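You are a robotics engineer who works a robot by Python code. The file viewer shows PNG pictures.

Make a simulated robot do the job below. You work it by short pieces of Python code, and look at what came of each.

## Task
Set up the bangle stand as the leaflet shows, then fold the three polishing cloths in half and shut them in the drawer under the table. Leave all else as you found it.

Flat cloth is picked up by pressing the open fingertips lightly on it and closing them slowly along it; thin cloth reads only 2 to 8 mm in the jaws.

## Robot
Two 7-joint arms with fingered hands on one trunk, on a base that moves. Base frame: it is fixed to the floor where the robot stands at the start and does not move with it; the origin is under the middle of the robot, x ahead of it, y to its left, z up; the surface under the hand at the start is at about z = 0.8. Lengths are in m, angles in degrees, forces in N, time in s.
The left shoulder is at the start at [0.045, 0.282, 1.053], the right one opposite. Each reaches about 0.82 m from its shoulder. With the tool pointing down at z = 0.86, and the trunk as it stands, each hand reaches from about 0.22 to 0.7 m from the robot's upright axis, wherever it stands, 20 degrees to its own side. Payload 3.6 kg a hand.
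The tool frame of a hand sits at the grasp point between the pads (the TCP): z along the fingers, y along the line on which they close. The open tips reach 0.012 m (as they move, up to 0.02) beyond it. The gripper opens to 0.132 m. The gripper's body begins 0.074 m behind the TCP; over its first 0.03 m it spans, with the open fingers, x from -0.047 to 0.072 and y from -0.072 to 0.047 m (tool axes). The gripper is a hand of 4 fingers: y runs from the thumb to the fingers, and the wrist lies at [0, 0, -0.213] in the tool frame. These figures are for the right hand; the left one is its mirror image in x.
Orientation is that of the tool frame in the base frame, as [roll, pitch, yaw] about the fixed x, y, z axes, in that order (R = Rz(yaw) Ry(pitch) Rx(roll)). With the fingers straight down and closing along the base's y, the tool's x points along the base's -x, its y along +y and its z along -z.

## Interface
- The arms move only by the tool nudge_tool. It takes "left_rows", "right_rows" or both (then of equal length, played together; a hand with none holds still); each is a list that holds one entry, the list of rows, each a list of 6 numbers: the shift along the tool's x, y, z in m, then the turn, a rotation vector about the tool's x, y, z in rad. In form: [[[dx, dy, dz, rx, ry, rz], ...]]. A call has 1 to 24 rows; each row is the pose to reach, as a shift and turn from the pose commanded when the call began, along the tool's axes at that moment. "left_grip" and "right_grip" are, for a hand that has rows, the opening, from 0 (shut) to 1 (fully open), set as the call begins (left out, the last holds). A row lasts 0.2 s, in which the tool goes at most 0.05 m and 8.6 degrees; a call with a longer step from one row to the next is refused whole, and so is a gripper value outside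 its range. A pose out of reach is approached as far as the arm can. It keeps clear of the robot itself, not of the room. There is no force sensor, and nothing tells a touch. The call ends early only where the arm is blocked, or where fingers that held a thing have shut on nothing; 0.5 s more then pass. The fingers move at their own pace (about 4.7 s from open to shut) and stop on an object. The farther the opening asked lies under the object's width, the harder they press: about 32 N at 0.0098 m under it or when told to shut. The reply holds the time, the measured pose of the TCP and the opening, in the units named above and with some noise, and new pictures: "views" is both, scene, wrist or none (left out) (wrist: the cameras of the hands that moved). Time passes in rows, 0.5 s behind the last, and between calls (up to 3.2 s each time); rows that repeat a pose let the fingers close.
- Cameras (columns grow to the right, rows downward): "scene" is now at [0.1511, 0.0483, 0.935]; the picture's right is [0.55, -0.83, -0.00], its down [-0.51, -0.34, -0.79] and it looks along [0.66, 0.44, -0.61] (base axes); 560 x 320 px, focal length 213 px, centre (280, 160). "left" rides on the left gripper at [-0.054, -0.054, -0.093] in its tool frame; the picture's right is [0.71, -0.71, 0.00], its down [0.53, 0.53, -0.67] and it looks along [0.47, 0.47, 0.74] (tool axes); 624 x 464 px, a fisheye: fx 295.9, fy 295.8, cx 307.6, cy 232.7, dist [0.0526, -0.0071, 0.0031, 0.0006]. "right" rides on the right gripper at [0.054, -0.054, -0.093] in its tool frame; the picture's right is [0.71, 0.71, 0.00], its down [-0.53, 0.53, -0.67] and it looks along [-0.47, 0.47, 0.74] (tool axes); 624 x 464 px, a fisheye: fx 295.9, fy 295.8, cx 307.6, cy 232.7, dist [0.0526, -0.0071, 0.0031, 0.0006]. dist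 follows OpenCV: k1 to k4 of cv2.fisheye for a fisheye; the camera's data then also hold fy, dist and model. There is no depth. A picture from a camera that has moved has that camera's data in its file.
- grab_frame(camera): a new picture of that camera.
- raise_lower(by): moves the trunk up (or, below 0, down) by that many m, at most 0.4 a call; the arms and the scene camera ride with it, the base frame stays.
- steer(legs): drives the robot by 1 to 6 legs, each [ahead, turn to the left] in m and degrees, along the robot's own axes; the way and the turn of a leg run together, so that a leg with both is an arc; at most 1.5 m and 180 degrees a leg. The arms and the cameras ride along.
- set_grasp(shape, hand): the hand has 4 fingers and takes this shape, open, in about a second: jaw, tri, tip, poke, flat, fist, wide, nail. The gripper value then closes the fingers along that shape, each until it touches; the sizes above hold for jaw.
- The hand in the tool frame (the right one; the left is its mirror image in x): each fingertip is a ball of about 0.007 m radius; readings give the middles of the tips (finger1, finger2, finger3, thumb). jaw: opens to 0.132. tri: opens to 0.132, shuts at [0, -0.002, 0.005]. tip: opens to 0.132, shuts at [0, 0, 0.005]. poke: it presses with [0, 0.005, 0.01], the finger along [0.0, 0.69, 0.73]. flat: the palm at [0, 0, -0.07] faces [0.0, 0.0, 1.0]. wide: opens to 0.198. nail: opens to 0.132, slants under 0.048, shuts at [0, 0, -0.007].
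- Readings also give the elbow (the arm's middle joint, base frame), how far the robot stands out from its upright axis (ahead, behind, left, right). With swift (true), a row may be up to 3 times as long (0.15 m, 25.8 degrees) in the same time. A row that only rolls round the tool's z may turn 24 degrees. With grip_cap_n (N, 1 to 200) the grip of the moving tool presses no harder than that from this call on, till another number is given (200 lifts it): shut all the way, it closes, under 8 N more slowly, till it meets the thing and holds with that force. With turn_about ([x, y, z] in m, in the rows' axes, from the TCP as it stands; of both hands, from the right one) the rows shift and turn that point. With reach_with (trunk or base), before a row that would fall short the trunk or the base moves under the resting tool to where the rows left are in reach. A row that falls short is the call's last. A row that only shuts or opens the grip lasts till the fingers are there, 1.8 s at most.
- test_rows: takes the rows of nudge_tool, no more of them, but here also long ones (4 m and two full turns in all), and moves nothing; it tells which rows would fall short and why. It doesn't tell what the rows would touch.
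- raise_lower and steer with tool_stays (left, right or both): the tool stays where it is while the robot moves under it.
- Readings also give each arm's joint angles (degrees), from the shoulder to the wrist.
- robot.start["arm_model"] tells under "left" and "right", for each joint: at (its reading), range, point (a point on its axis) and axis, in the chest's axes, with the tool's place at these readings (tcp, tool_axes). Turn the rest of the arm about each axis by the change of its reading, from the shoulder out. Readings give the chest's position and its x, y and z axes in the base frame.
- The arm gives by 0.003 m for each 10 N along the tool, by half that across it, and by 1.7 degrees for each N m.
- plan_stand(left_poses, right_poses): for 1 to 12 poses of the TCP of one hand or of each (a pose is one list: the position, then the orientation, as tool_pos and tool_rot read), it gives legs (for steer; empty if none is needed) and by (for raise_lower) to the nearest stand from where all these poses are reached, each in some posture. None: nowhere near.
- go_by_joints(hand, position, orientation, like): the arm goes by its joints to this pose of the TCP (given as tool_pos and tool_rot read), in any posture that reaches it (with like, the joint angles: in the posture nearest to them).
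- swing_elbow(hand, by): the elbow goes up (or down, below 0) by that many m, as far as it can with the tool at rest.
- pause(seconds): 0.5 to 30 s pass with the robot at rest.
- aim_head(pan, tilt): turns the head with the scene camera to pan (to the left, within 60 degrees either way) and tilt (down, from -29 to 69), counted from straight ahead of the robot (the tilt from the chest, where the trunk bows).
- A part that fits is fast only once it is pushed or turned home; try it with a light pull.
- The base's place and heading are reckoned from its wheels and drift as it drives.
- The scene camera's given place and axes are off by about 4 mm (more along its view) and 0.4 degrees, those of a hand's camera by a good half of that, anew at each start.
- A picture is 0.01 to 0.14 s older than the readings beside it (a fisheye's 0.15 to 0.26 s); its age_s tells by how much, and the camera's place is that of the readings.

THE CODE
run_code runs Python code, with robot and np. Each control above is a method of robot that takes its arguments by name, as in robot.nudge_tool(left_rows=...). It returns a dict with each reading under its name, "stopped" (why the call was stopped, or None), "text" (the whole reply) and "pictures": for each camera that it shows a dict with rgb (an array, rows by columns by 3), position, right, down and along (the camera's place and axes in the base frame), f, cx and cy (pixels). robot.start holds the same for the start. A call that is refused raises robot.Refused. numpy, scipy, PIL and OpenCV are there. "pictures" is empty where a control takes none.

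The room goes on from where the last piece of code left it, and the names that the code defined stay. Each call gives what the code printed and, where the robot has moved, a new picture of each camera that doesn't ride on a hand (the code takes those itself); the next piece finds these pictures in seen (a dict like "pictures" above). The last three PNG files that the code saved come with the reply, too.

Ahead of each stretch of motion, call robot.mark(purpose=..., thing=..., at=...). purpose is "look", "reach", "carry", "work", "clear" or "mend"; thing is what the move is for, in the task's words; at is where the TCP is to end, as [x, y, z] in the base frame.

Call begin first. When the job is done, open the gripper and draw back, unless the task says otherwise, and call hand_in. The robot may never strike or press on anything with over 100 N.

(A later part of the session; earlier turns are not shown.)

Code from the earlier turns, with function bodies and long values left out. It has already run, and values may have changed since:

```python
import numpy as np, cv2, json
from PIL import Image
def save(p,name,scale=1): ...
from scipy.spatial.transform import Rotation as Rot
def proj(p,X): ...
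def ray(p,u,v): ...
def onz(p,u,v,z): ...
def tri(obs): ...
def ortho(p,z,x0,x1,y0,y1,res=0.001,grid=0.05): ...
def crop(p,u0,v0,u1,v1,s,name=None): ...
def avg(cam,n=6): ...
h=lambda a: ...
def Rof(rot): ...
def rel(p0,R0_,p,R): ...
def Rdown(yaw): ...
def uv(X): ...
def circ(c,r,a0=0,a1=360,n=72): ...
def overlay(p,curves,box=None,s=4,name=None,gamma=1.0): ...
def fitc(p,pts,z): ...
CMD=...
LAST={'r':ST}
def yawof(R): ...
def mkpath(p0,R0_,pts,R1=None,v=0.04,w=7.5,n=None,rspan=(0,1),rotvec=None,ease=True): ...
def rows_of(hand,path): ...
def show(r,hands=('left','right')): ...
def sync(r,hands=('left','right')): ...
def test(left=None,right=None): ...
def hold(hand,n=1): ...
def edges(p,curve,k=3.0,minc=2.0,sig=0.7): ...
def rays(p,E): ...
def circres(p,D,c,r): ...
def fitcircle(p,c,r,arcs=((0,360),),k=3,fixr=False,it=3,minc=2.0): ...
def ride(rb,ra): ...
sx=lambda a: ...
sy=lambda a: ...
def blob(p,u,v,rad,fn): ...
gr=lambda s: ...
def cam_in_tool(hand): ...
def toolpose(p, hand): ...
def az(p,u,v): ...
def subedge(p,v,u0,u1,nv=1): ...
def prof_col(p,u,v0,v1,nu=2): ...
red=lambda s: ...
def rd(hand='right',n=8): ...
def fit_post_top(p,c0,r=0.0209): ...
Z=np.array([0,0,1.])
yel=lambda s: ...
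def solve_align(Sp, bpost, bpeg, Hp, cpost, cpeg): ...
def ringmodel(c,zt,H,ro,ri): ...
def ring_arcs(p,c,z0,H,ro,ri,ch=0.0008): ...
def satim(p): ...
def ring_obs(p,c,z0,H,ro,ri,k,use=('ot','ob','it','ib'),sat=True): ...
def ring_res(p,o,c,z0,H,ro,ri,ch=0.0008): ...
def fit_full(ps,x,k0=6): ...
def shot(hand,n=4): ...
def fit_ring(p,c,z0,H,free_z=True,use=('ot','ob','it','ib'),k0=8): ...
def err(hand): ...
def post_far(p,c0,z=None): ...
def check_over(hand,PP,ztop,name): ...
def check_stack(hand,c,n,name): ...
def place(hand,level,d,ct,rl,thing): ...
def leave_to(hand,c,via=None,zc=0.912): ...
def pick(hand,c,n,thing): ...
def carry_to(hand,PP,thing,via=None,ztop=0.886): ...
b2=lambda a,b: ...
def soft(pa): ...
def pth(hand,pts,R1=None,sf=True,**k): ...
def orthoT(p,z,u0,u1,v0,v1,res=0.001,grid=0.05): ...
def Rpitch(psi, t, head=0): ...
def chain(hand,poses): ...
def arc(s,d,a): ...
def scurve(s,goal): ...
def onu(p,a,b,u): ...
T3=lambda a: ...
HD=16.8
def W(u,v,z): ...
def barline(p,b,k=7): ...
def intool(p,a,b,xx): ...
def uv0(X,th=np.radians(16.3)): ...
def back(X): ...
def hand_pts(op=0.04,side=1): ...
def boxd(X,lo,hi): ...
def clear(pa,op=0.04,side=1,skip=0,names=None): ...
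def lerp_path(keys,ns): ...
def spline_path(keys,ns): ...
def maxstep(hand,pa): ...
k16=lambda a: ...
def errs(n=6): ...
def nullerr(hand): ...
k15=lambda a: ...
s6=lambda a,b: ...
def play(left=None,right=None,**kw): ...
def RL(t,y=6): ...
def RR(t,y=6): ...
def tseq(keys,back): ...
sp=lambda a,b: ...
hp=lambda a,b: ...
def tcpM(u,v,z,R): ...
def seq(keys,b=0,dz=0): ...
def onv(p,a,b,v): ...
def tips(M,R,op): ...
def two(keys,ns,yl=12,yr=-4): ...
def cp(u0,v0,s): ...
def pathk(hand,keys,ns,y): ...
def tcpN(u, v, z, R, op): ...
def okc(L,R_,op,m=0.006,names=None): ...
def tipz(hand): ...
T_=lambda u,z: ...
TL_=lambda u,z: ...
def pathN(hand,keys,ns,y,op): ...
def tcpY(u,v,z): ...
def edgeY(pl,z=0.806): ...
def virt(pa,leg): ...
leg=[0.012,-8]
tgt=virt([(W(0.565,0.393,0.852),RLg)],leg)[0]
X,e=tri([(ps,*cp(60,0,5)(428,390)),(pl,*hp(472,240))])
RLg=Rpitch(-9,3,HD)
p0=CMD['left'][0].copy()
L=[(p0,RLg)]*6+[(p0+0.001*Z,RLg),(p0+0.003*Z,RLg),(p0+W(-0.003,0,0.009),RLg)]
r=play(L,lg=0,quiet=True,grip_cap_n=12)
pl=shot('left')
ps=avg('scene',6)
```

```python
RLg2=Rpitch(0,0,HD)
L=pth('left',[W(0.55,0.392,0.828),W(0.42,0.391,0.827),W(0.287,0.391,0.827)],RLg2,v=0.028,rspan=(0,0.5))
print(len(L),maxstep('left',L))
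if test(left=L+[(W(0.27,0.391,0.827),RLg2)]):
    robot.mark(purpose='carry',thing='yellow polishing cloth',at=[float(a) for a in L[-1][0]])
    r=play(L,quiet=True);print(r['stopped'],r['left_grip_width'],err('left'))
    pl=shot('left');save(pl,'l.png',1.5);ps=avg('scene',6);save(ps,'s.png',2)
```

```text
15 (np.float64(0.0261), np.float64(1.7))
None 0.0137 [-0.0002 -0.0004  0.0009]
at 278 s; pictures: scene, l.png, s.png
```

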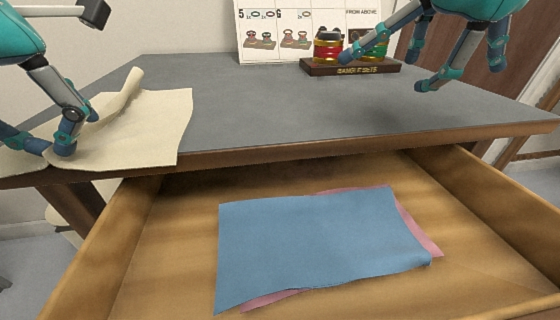

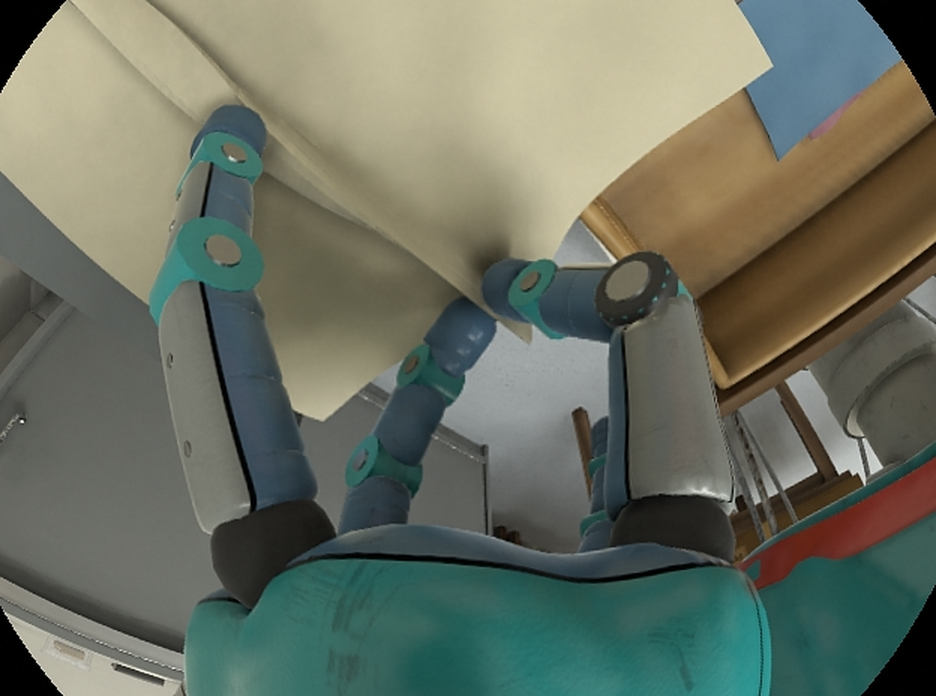

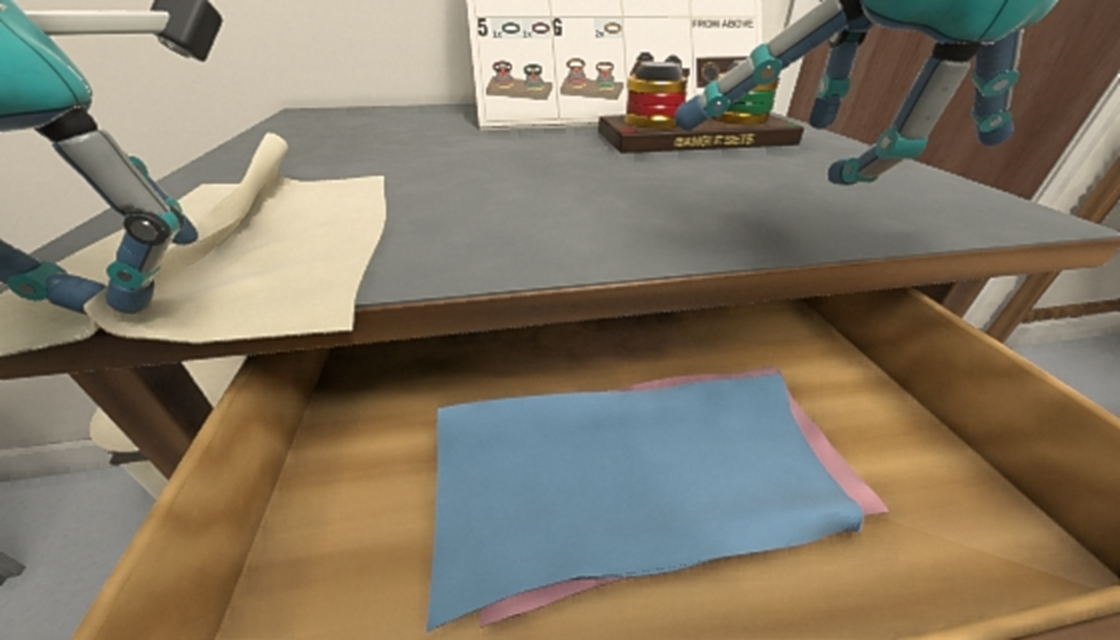

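```python
S2=cp(0,0,2)
X,e=tri([(ps,*S2(352,330)),(pl,*hp(774,66))]);print('NR',uv(X).round(4),e)
for z in (0.795,0.80,0.805): print(z,'NR',uv(onz(pl,*hp(774,66),z)).round(4),'NL',uv(onz(pl,*hp(325,421),z)).round(4))
print('left side',[uv(onz(pl,*hp(*q),0.806)).round(4).tolist() for q in [(300,412),(145,298),(0,172)]])
print('table edge scene',[uv(onz(ps,*S2(*q),0.806)).round(4).tolist() for q in [(360,308),(700,275),(1100,236)]])
print('far',[uv(onz(ps,*S2(*q),0.808)).round(4).tolist() for q in [(384,177),(285,180),(200,184)]],'apex',uv(onu(ps,*S2(275,134),0.52)).round(3))
print(uv(pl['tcp']).round(4))
```

```text
NR [0.2782 0.2801 0.8008] [[1.6, -0.9], [-2.2, 3.5]]
0.795 NR [0.2758 0.2755 0.795 ] NL [0.2753 0.4961 0.795 ]
0.8 NR [0.2785 0.278  0.8   ] NL [0.278  0.4898 0.8   ]
0.805 NR [0.2811 0.2804 0.805 ] NL [0.2807 0.4835 0.805 ]
left side [[0.2922, 0.4852, 0.806], [0.3691, 0.475, 0.806], [0.4431, 0.4656, 0.806]]
table edge scene [[0.29, 0.2785, 0.806], [0.2926, 0.0748, 0.806], [0.2969, -0.2415, 0.806]]
far [[0.5222, 0.3014, 0.808], [0.5287, 0.3943, 0.808], [0.5296, 0.4695, 0.808]] apex [0.52  0.384 0.851]
[0.2869 0.3913 0.8286]
at 278 s; pictures: none, as the robot has not moved
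```

```python
L=pth('left',[W(0.273,0.391,0.822)],n=2)
r=play(L,quiet=True);print(r['stopped'])
robot.mark(purpose='clear',thing='yellow polishing cloth',at=[float(a) for a in W(0.30,0.39,0.885)])
L=hold('left',4)+pth('left',[W(0.278,0.391,0.86),W(0.31,0.391,0.89)],Rpitch(-20,5,HD),n=5,sf=False,rspan=(0.3,1))
print(maxstep('left',L))
if test(left=L):
    r=play(L,lg=0.045,quiet=True);print(r['stopped'],r['left_grip_width'])
    pl=shot('left');save(pl,'l.png',1.5);ps=avg('scene',6);crop(ps,0,40,240,200,5,'s.png')
    pl1,ps1=pl,ps
```

```text
None
(np.float64(0.0279), np.float64(10.1))
Traceback (most recent call last):
  File "code142", line 8, in <module>
    r=play(L,lg=0.045,quiet=True);print(r['stopped'],r['left_grip_width'])
  File "code91", line 8, in play
    try: return _play0(cp(left),cp(right),**kw)
                ~~~~~~^^^^^^^^^^^^^^^^^^^^^^^^^
  File "code10", line 59, in play
    r=robot.nudge_tool(**kw);LAST['r']=r
Refused: row 7 steps farther than a row can; nothing moved
at 279 s; pictures: scene
```

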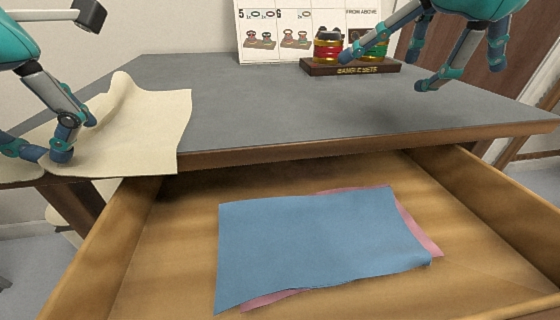

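```python
L=hold('left',4)+pth('left',[W(0.278,0.391,0.86),W(0.31,0.391,0.89)],Rpitch(-18,4,HD),n=6,sf=False,rspan=(0.2,1))
print(maxstep('left',L))
if maxstep('left',L)[1]<8.6 and test(left=L):
    r=play(L,lg=0.045,quiet=True);print(r['stopped'],r['left_grip_width'])
    pl=shot('left');save(pl,'l.png',1.5);ps=avg('scene',6);crop(ps,0,40,240,200,5,'s.png')
    pl1,ps1=pl,ps
```

```text
(np.float64(0.0228), np.float64(6.3))
None 0.0441
at 282 s; pictures: scene, l.png, s.png
```

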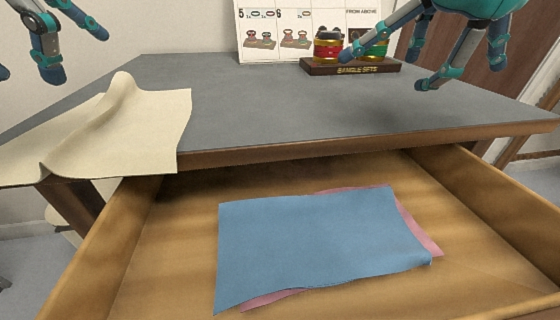

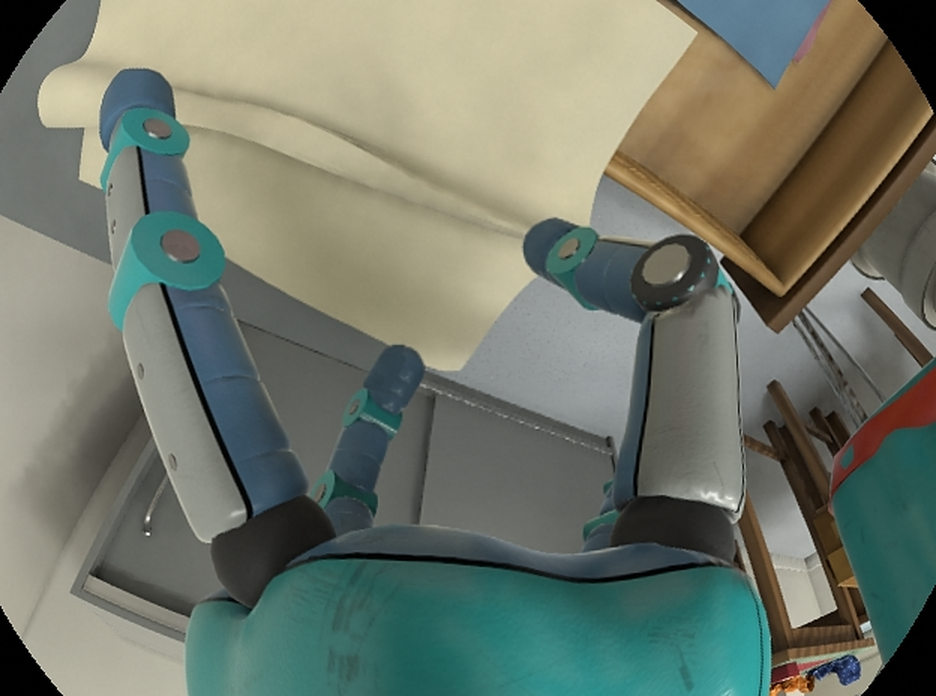

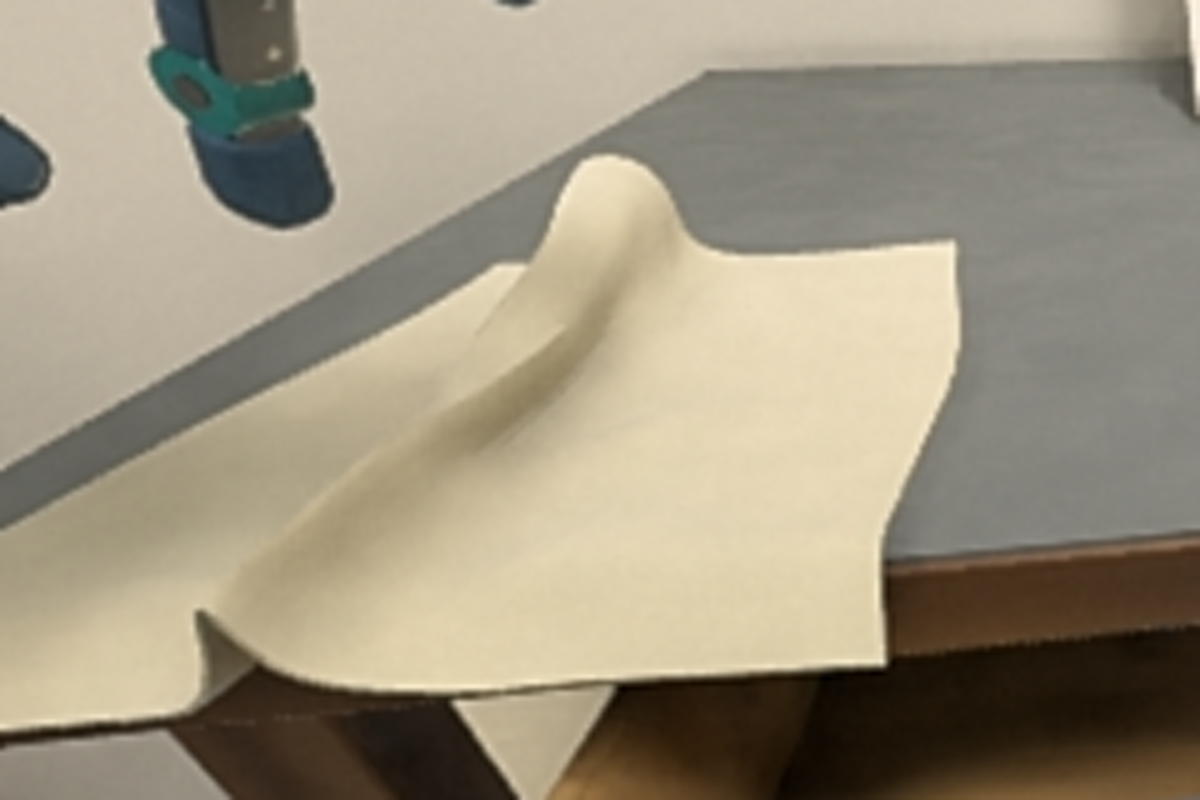

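```python
S5=cp(0,40,5)
X,e=tri([(ps,*S5(887,666)),(pl,*hp(697,32))]);print('NR',uv(X).round(4),e)
for z in (0.79,0.795): print(z,'NR',uv(onz(pl,*hp(697,32),z)).round(4),'NL',uv(onz(pl,*hp(460,370),z)).round(4))
print('left side',[uv(onz(pl,*hp(*q),0.806)).round(4).tolist() for q in [(425,366),(340,325)]],'pleat',[uv(onu(ps,*S5(200,612),u)).round(3).tolist() for u in (0.255,0.265)])
robot.mark(purpose='reach',thing='yellow polishing cloth',at=[float(a) for a in W(0.275,0.472,0.803)])
rb=LAST['r'];ra=robot.steer(legs=[[-0.173,8]]);print(ra['stopped'],ra['robot x, y, heading'],uv(ra['robot x, y, heading'][:2]).round(3));ride(rb,ra);LAST['r']=ra
print(uv(CMD['left'][0]).round(3),uv(CMD['right'][0]).round(3))
ps=avg('scene',6);crop(ps,90,20,330,150,5,'s.png')
```

```text
NR [0.2736 0.2795 0.7919] [[2.1, -0.8], [-0.7, 3.4]]
0.79 NR [0.2738 0.277  0.79  ] NL [0.2753 0.4942 0.79  ]
0.795 NR [0.2757 0.2782 0.795 ] NL [0.2771 0.4899 0.795 ]
left side [[0.2996, 0.4874, 0.806], [0.3517, 0.4831, 0.806]] pleat [[0.255, 0.379, 0.832], [0.265, 0.389, 0.826]]
None [-0.3149, 0.1344, 21.6] [-0.263  0.22 ]
[0.108 0.442 0.89 ] [0.187 0.035 0.864]
at 284 s; pictures: scene, s.png
```

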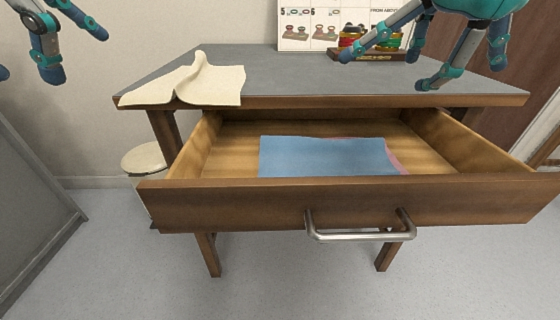

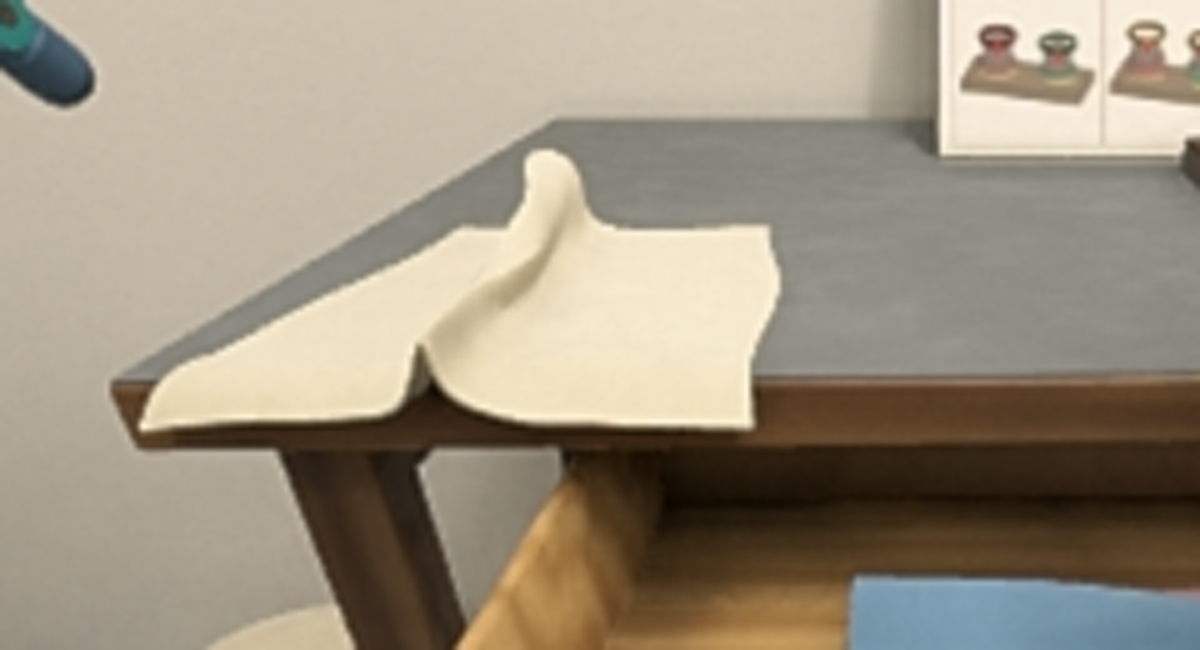

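```python
RLe2=RL(75,33);RRe2=RR(75,-19)
def inter(L,R_,op):
    a,b=hand_pts(op,-1),hand_pts(op,1);m=[]
    for (p,R),(q,S_) in zip(L,R_):
        A=p+a[:,:3]@R.T;B=q+b[:,:3]@S_.T
        m.append((np.linalg.norm(A[:,None]-B[None],axis=2)-a[:,3][:,None]-b[:,3][None]).min())
    return round(min(m),4),int(np.argmin(m))
for hd,R in(('left',RLe2),('right',RRe2)):
    print(hd,[uv(R@np.array(a)).round(3).tolist() for a in [(0.095,0,-0.009),(-0.095,0,-0.009),(0,0.0345,0.005),(0,-0.0345,0.005)]])
L=pth('left',[W(0.19,0.468,0.875),tcpM(0.243,0.475,0.806,RLe2)],RLe2,n=15)
R_=pth('right',[W(0.215,0.2,0.86),W(0.228,0.28,0.825),tcpM(0.243,0.295,0.799,RRe2)],RRe2,n=15)
Lf=[(tcpM(0.282,0.475,0.803,RLe2),RLe2)];Rf=[(tcpM(0.279,0.295,0.795,RRe2),RRe2)]
print(maxstep('left',L),maxstep('right',R_),inter(L+Lf,R_+Rf,0.055))
ok=okc(L,R_,0.055);okc(Lf,Rf,0.055)
if ok and max(maxstep('left',L)[1],maxstep('right',R_)[1])<8.6 and inter(L,R_,0.055)[0]>0.003 and test(L+Lf,R_+Rf):
    r=play(L,R_,lg=0.055,rg=0.055,quiet=True);print(r['stopped'],err('left'),err('right'))
    pl=shot('left');pr=shot('right');save(pl,'l.png',1.5);save(pr,'r.png',1.5)
```

```text
left [[-0.022, 0.08, -0.048], [0.005, -0.08, 0.052], [0.012, 0.019, 0.027], [-0.003, -0.019, -0.029]]
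right [[-0.017, -0.09, -0.028], [-0.001, 0.09, 0.032], [-0.004, 0.011, -0.033], [0.013, -0.011, 0.03]]
(np.float64(0.0152), np.float64(7.3)) (np.float64(0.0252), np.float64(4.6)) (np.float64(0.0106), 13)
clear {'bar': 0.209, 'front': 0.031, 'table': 0.046, 'sideL': 0.032, 'sideR': 0.47} {'bar': 0.122, 'front': 0.023, 'table': 0.043, 'sideL': 0.022, 'sideR': 0.106} BAD []
clear {'bar': 0.223, 'front': 0.057, 'table': 0.009, 'sideL': 0.029, 'sideR': 0.471} {'bar': 0.119, 'front': 0.035, 'table': 0.014, 'sideL': 0.022, 'sideR': 0.304} BAD []
None [0.0063 0.002  0.0013] [-0.0005 -0.001   0.0008]
at 287 s; pictures: scene, l.png, r.png
```

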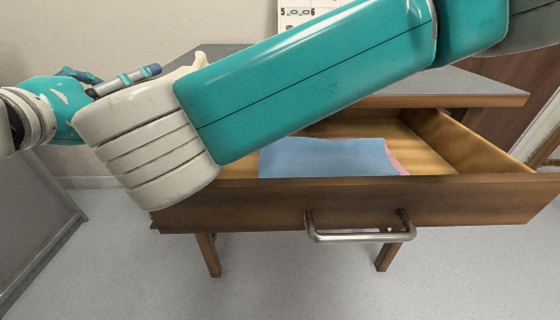

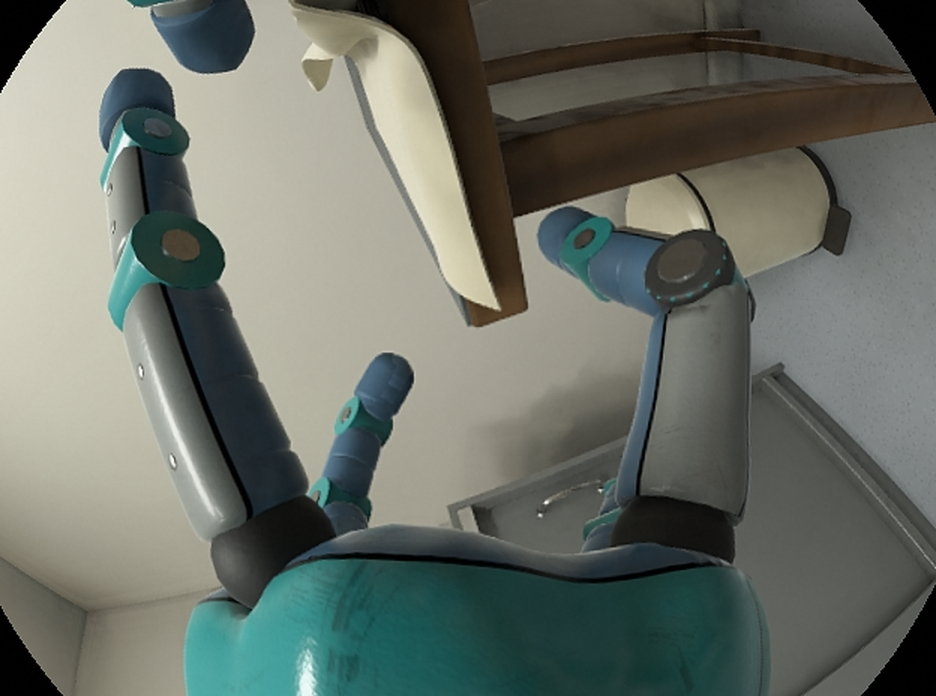

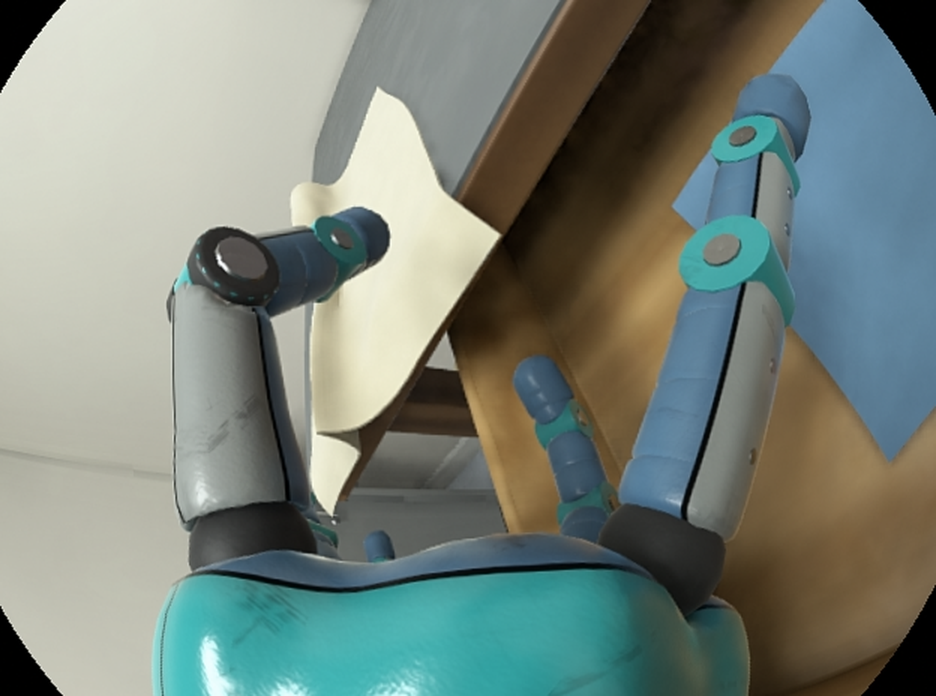

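```python
r=LAST['r'];print(r['left_joint angles'],r['right_joint angles'])
for hd in('left','right'): print(hd,np.degrees(Rot.from_matrix(Rof(r[hd+'_tool_rot'])@CMD[hd][1].T).as_rotvec()).round(2),uv(shot(hd,6)['tcp']-CMD[hd][0]).round(4))
print([j['range'] for j in robot.start['arm_model']['left']['joints']] if 'joints' in robot.start['arm_model']['left'] else robot.start['arm_model']['left'])
print('L table corner top',[uv(onv(pl,*hp(470,326),v)).round(4).tolist() for v in (0.505,0.51,0.515)],'bottom',[uv(onv(pl,*hp(528,309),v)).round(4).tolist() for v in (0.51,)])
print('L corner',[uv(onv(pl,*hp(500,310),v)).round(4).tolist() for v in (0.488,0.493,0.498)])
print('R cross',uv(onz(pr,*hp(453,197),0.796)).round(4),'table',uv(onz(pr,*hp(560,10),0.796)).round(4),'corner',[uv(onv(pr,*hp(501,235),v)).round(4).tolist() for v in (0.276,0.28,0.284)])
X,e=tri([(pl,*hp(500,310)),(pr,*hp(333,518))]);print('NL',uv(X).round(4),e)
X,e=tri([(pl,*hp(292,5)),(pr,*hp(316,433))]);print('pleat',uv(X).round(4),e)
X,e=tri([(ps,*cp(90,20,5)(753,429)),(pr,*hp(501,235))]);print('NR',uv(X).round(4),e)
X,e=tri([(ps,*cp(90,20,5)(139,431)),(pl,*hp(500,310))]);print('NL',uv(X).round(4),e)
```

```text
[55.1, 59.1, -83.0, 124.0, -20.7, -72.6, 136.5] [78.0, 6.0, -95.3, 91.0, 1.0, -103.2, -47.7]
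left [-0.09  0.51 -0.55] [ 0.0056 -0.      0.0022]
right [-0.36  0.1  -0.05] [-0.001  -0.0001  0.0011]
{'at': [28.17, 95.16, -7.77, 123.92, 103.37, -98.66, 132.34], 'range': [[-66.0, 170.0], [-23.0, 147.0], [-147.0, 147.0], [2.0, 144.0], [-164.0, 164.0], [-115.0, 115.0], [-172.0, 172.0]], 'point': [[0.019, 0.2145, 0.0015], [0.0285, 0.2818, 0.0037], [0.0377, 0.3744, 0.0144], [0.0865, 0.5865, 0.0488], [0.1706, 0.5474, 0.0761], [0.3118, 0.4181, 0.117], [0.3162, 0.4181, 0.0621]], 'axis': [[0.0003, -0.9553, -0.2956], [0.8811, -0.1396, 0.4518], [-0.0983, -0.9886, -0.1136], [0.3391, 0.0741, -0.9378], [-0.7215, 0.6602, -0.2087], [-0.6657, -0.7443, -0.053], [-0.0795, 0.0002, 0.9968]], 'slides': [False, False, False, False, False, False, False], 'tcp': [0.3288, 0.4181, -0.0953], 'tool_axes': [[-0.9968, -0.0077, -0.0795], [-0.0076, 1.0, -0.0008], [0.0795, -0.0002, -0.9968]]}
L table corner top [[0.2843, 0.505, 0.8036], [0.2907, 0.51, 0.8028], [0.2971, 0.515, 0.802]] bottom [[0.2889, 0.51, 0.7782]]
L corner [[0.2653, 0.488, 0.795], [0.2719, 0.493, 0.7935], [0.2785, 0.498, 0.7921]]
R cross [0.2904 0.2816 0.796 ] table [0.2888 0.211  0.796 ] corner [[0.2605, 0.276, 0.7901], [0.269, 0.28, 0.7846], [0.2776, 0.284, 0.7791]]
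NL [0.263  0.4854 0.7918] [[6.9, -3.9], [-4.1, 0.2]]
pleat [0.2598 0.3859 0.8224] [[9.2, -5.8], [-5.5, 0.3]]
NR [0.2563 0.2764 0.7967] [[1.8, 2.0], [-10.2, 1.9]]
NL [0.2884 0.508  0.7896] [[1.3, -0.2], [1.1, 3.1]]
at 287 s; pictures: none, as the robot has not moved
```

```python
sync(LAST['r']);nullerr('left');nullerr('right')
L=pth('left',[tcpM(0.262,0.476,0.803,RLe2),tcpM(0.280,0.476,0.803,RLe2)],RLe2,n=4)
R_=pth('right',[tcpM(0.258,0.296,0.795,RRe2),tcpM(0.278,0.296,0.795,RRe2)],RRe2,n=4)
r=play(L,R_,lg=0.05,rg=0.05,quiet=True);print(r['stopped'],err('left'),err('right'))
pl0=shot('left',2);pr0=shot('right',2)
r=play(hold('left',1),hold('right',1),lg=0,rg=0,quiet=True,grip_cap_n=12);print(r['stopped'],r['left_grip_width'],r['right_grip_width'],r['left_fingertips'],r['right_fingertips'])
pl=shot('left');pr=shot('right')
Image.fromarray(np.hstack([crop(pl0,150,0,460,330,2),crop(pl,150,0,460,330,2)])).save('l.png')
Image.fromarray(np.hstack([crop(pr0,150,50,430,380,2),crop(pr,150,50,430,380,2)])).save('r.png')
```

```text
None [ 0.0017  0.0004 -0.0004] [ 0.0005 -0.0006  0.0001]
None 0.0 0.0 [[-0.0876, 0.0002, -0.0025], [-0.0002, 0.0026, 0.0094], [0.0887, 0.0003, -0.0038], [0.0006, -0.005, 0.0073]] [[0.0834, 0.0001, -0.0001], [-0.0003, 0.0092, 0.0069], [-0.084, -0.0001, -0.0005], [0.0, -0.0024, 0.0072]]
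at 292 s; pictures: scene, l.png, r.png
```

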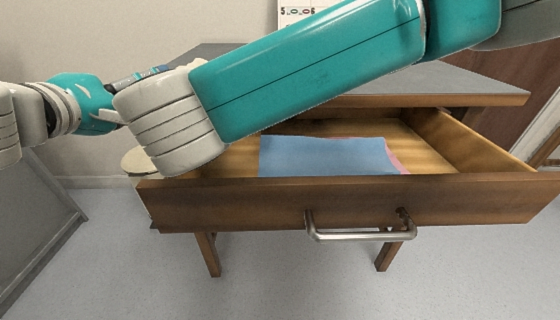

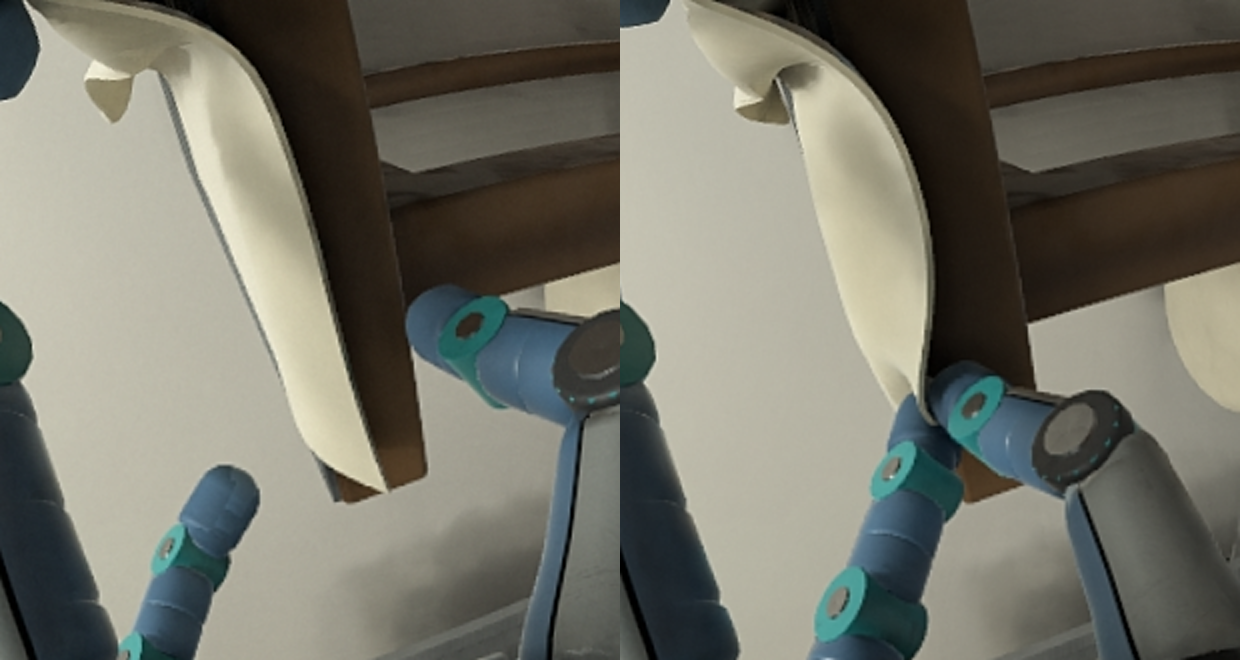

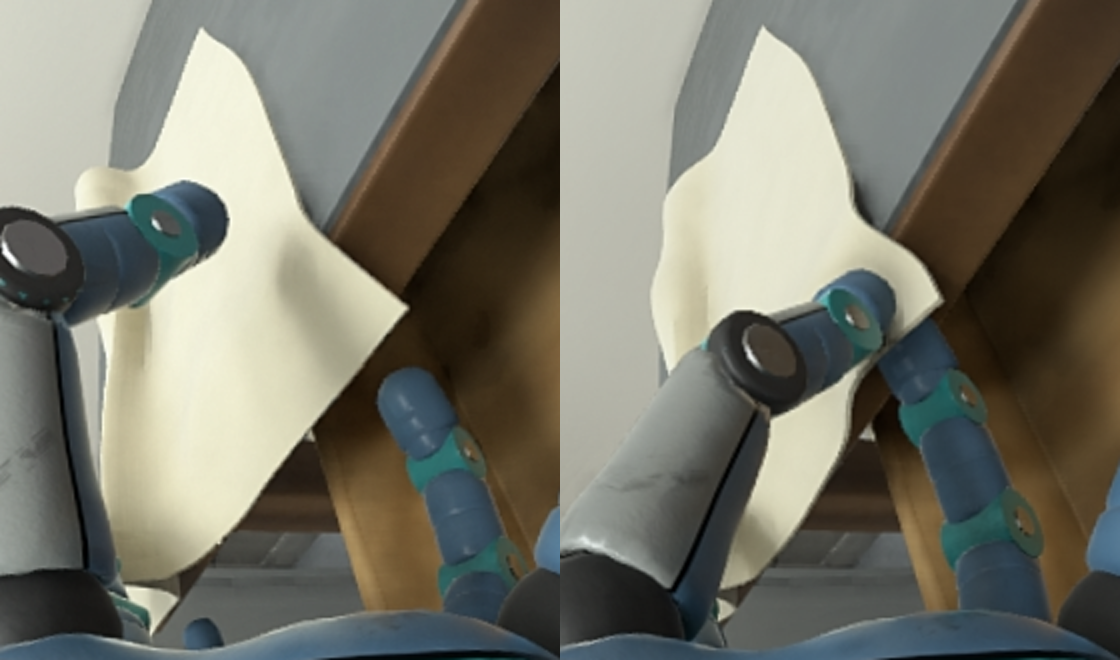

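```python
ns=[3,4,5,3,3]
KL=[(0.262,0.487,0.826,72,22),(0.245,0.455,0.91,52,13),(0.225,0.36,1.005,28,12),(0.205,0.26,1.025,20,12),(0.19,0.226,1.005,17,12)]
KR=[(0.260,0.283,0.820,72,-12),(0.245,0.247,0.904,52,-5),(0.225,0.152,0.999,28,-4),(0.205,0.052,1.019,20,-4),(0.19,0.018,0.999,17,-4)]
L=soft(spline_path([CMD['left']]+[(W(u,v,z),RL(t,y)) for u,v,z,t,y in KL],ns))
R_=soft(spline_path([CMD['right']]+[(W(u,v,z),RR(t,y)) for u,v,z,t,y in KR],ns))
print(maxstep('left',L),maxstep('right',R_),inter(L,R_,0))
if okc(L,R_,0) and test(L,R_):
    robot.mark(purpose='carry',thing='yellow polishing cloth',at=[float(a) for a in L[-1][0]])
    r=play(L,R_,quiet=True);print(r['stopped'],err('left'),err('right'),r['left_grip_width'],r['right_grip_width'])
```

```text
(np.float64(0.0402), np.float64(6.3)) (np.float64(0.0402), np.float64(6.4)) (np.float64(0.0089), 17)
clear {'bar': 0.226, 'front': 0.049, 'table': 0.01, 'sideL': 0.032, 'sideR': 0.339} {'bar': 0.123, 'front': 0.043, 'table': 0.01, 'sideL': 0.032, 'sideR': 0.23} BAD []
None [ 0.001   0.0003 -0.0008] [ 0.0005 -0.0003  0.0005] 0.0 0.0
at 296 s; pictures: scene
```

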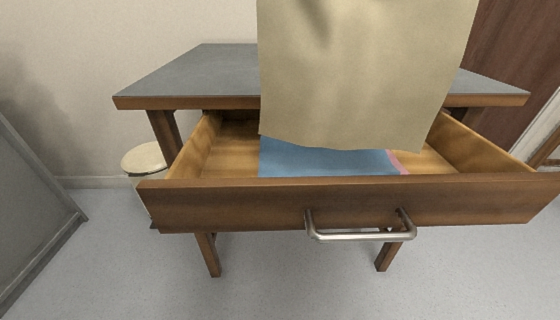

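```python
ps=avg('scene',4);pl=shot('left');pr=shot('right')
crop(ps,200,0,480,200,4,'s.png');save(pl,'l.png',1.5);save(pr,'r.png',1.5)
```

```text
at 298 s; pictures: s.png, l.png, r.png
```

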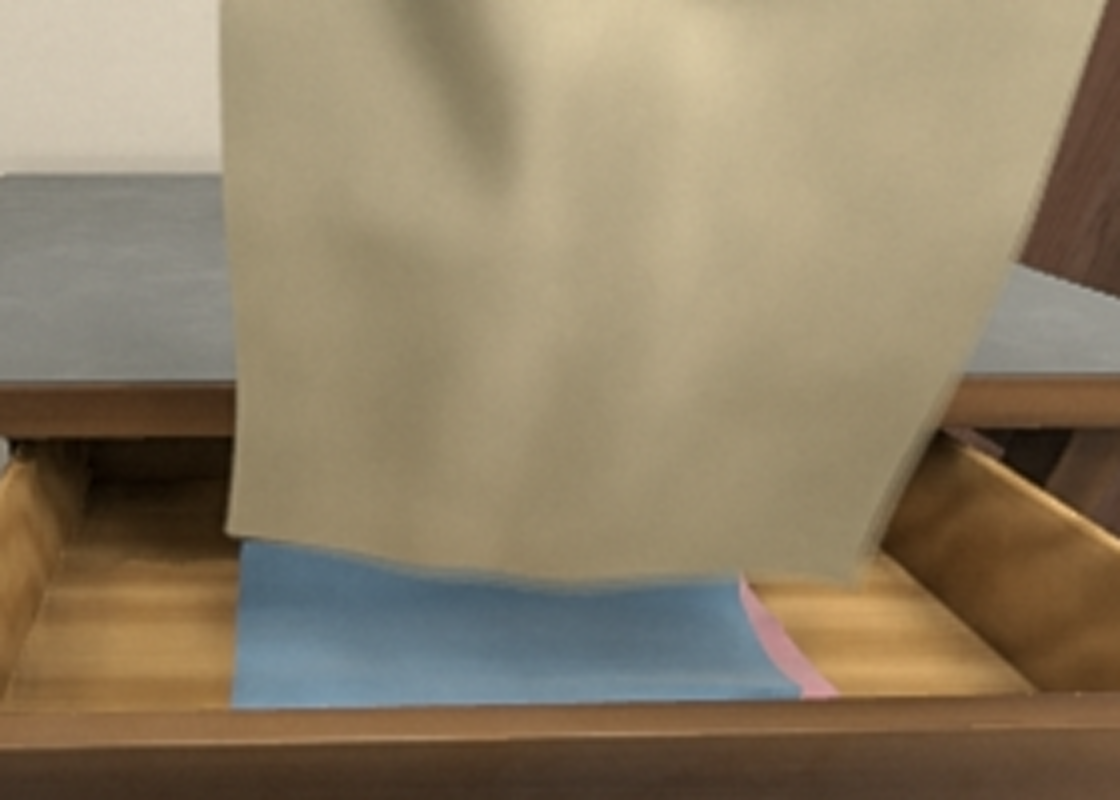

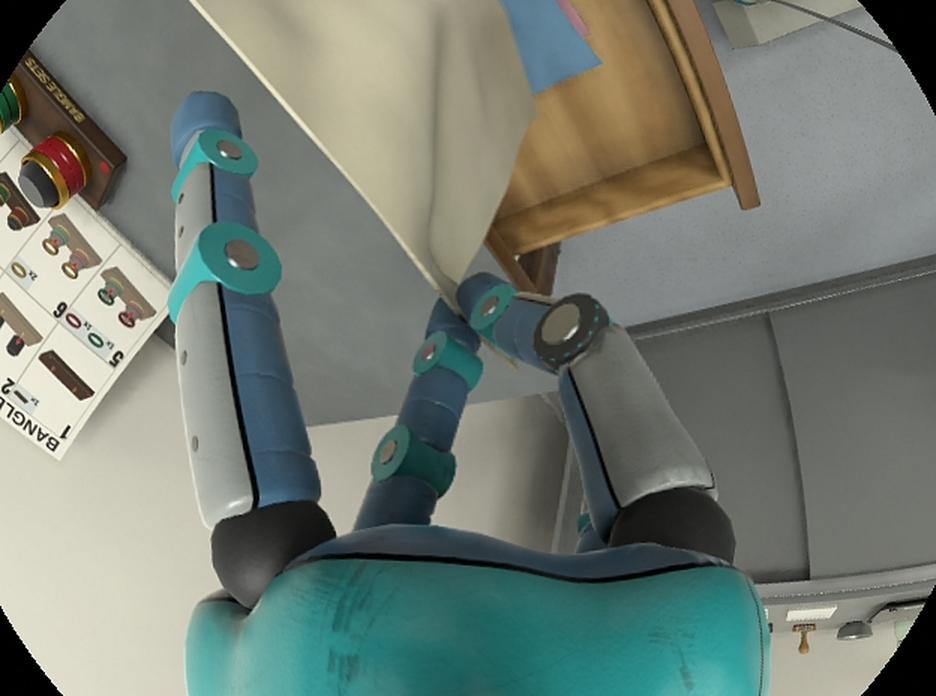

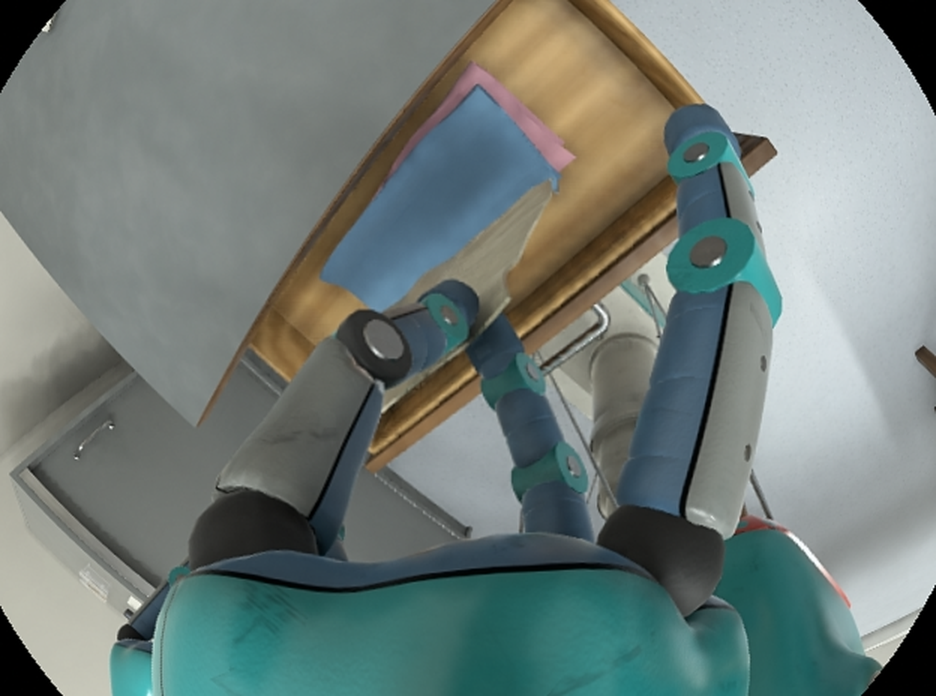

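```python
ps=avg('scene',2);pl=shot('left',2);pr=shot('right',2)
S=cp(200,0,4)
X,e=tri([(ps,*S(228,533)),(pl,*hp(536,115))]);print('BL',uv(X).round(4),e)
X,e=tri([(ps,*S(858,580)),(pr,*hp(552,180))]);print('BR',uv(X).round(4),e)
print('mid',[uv(onu(ps,*S(*q),0.18)).round(3).tolist() for q in [(420,570),(580,592),(740,576)]])
print('blue',[uv(onz(pr,*hp(*q),0.703)).round(3).tolist() for q in [(478,85),(558,188),(322,275)]],uv(onz(pl,*hp(602,63),0.70)).round(3))
print(uv(pl['tcp']).round(4),uv(pr['tcp']).round(4))
crop(ps,200,0,480,200,4,'s.png');crop(pl,280,0,440,160,5,'l.png');crop(pr,260,30,420,230,5,'r.png');
```

```text
BL [0.2161 0.2477 0.7676] [[1.6, 0.4], [0.9, 2.3]]
BR [0.182  0.0028 0.7631] [[-0.1, -0.0], [0.1, 0.0]]
mid [[0.18, 0.175, 0.771], [0.18, 0.112, 0.761], [0.18, 0.051, 0.767]]
blue [[0.281, -0.005, 0.703], [0.168, 0.011, 0.703], [0.28, 0.25, 0.703]] [0.164 0.245 0.7  ]
[0.1909 0.2254 1.0047] [0.1908 0.0183 0.9998]
at 298 s; pictures: s.png, l.png, r.png
```

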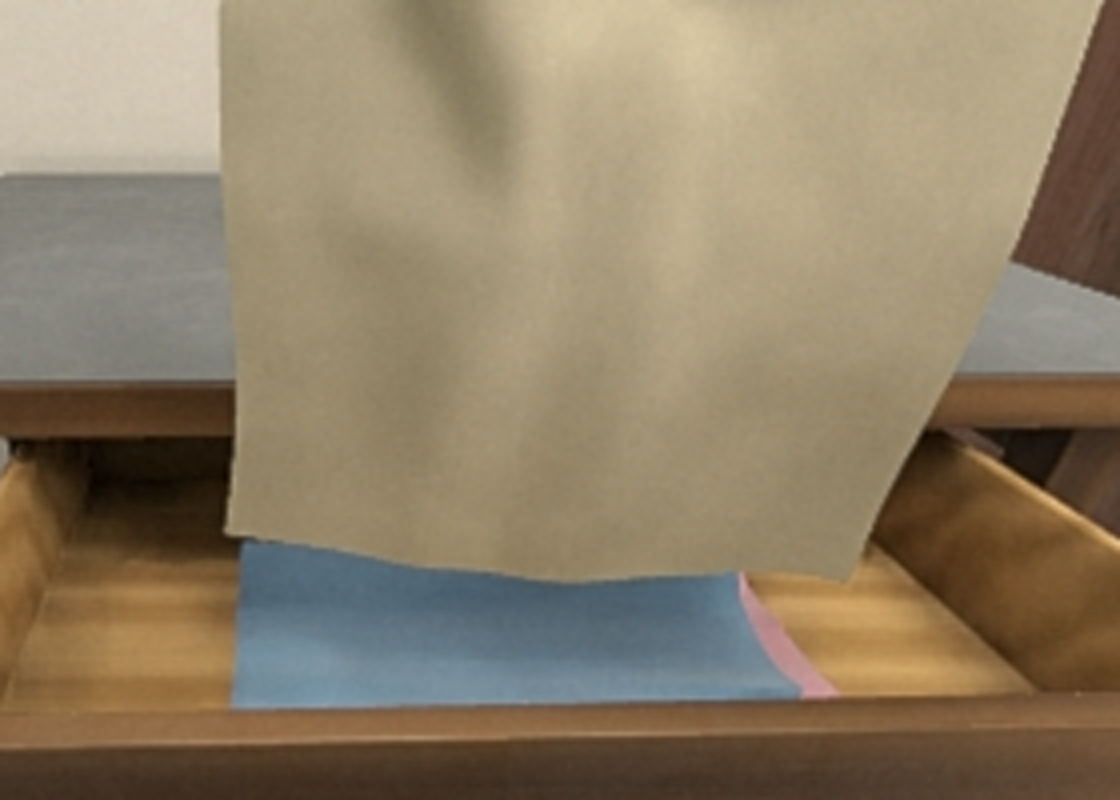

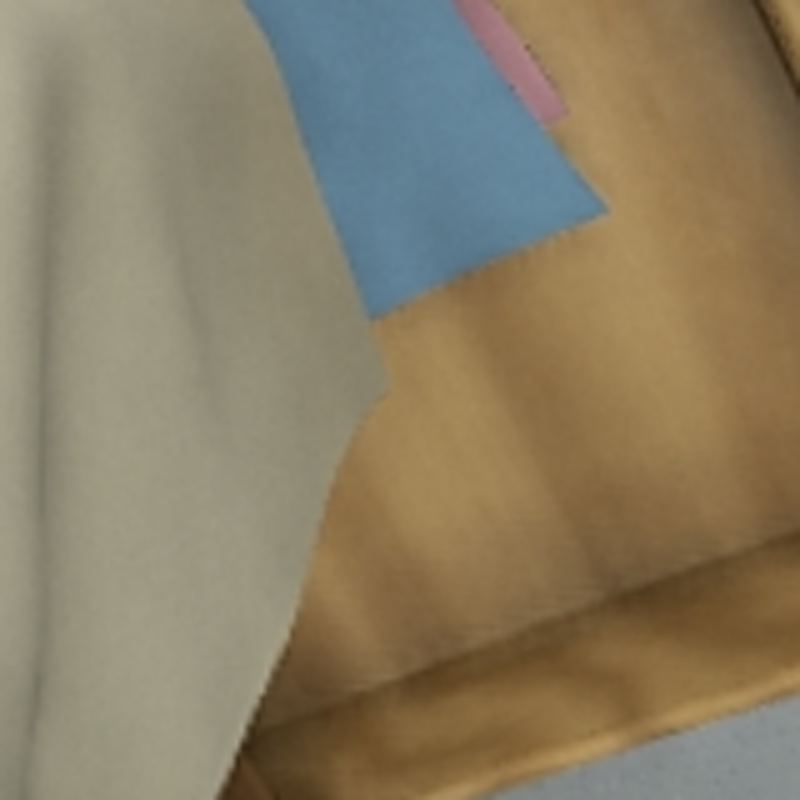

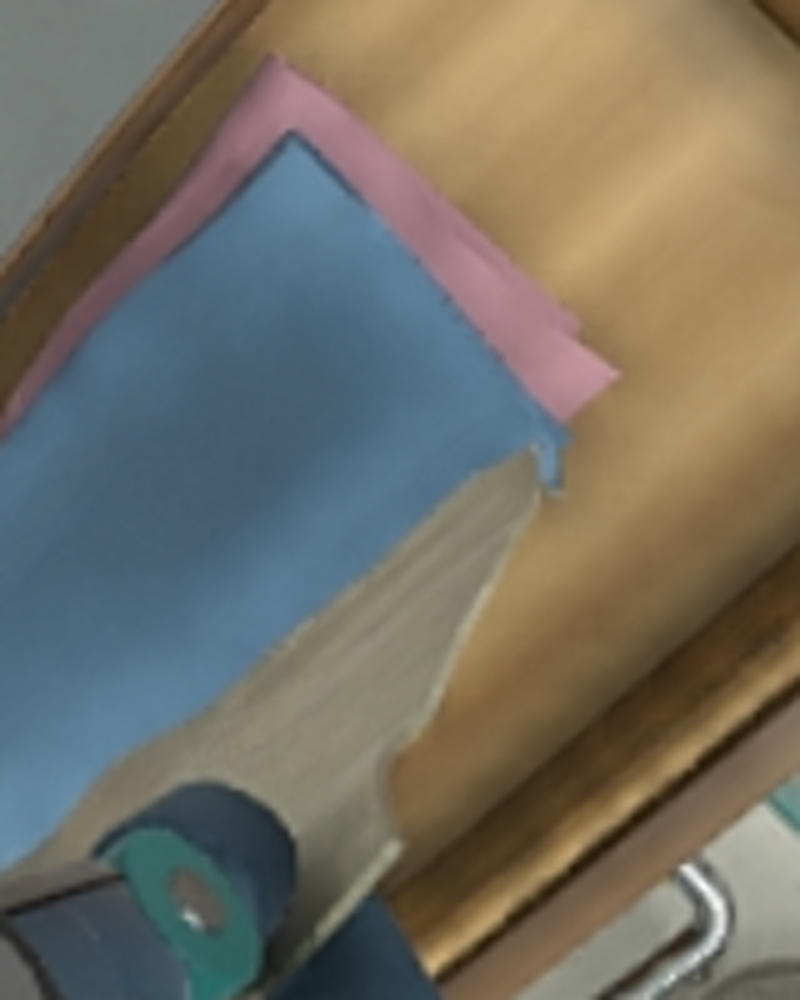

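```python
ns=[3,2,2,3,3,2,3]
L=pathk('left',[(0.158,0.224,0.968,16),(0.158,0.224,0.940,15),(0.198,0.224,0.916,15),(0.252,0.224,0.880,15),(0.276,0.224,0.836,16),(0.256,0.224,0.806,17),(0.228,0.224,0.774,18)],ns,12)
R_=pathk('right',[(0.185,0.017,0.964,16),(0.186,0.017,0.936,15),(0.216,0.017,0.912,15),(0.260,0.017,0.876,16),(0.280,0.017,0.834,18),(0.260,0.017,0.802,20),(0.234,0.017,0.772,22)],ns,-4)
L=soft(L);R_=soft(R_)
print(maxstep('left',L),maxstep('right',R_),inter(L,R_,0))
if okc(L,R_,0) and test(L,R_):
    robot.mark(purpose='work',thing='yellow polishing cloth',at=[float(a) for a in W(0.2,0.224,0.736)])
    r=play(L,R_,quiet=True);print(r['stopped'],err('left'),err('right'),r['left_grip_width'],r['right_grip_width'])
    ps=avg('scene',6);crop(ps,200,40,480,200,4,'s.png')
    pl=shot('left');pr=shot('right');save(pl,'l.png',1.5);save(pr,'r.png',1.5)
```

```text
(np.float64(0.0274), np.float64(0.6)) (np.float64(0.0219), np.float64(1.0)) (np.float64(0.0044), 7)
clear {'bar': 0.137, 'front': 0.076, 'table': 0.016, 'sideL': 0.023, 'sideR': 0.231} {'bar': 0.145, 'front': 0.083, 'table': 0.011, 'sideL': 0.228, 'sideR': 0.023} BAD []
None [ 0.0019  0.0003 -0.0004] [ 0.0005 -0.0006  0.0005] 0.0 0.0
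at 303 s; pictures: scene, s.png, l.png, r.png
```

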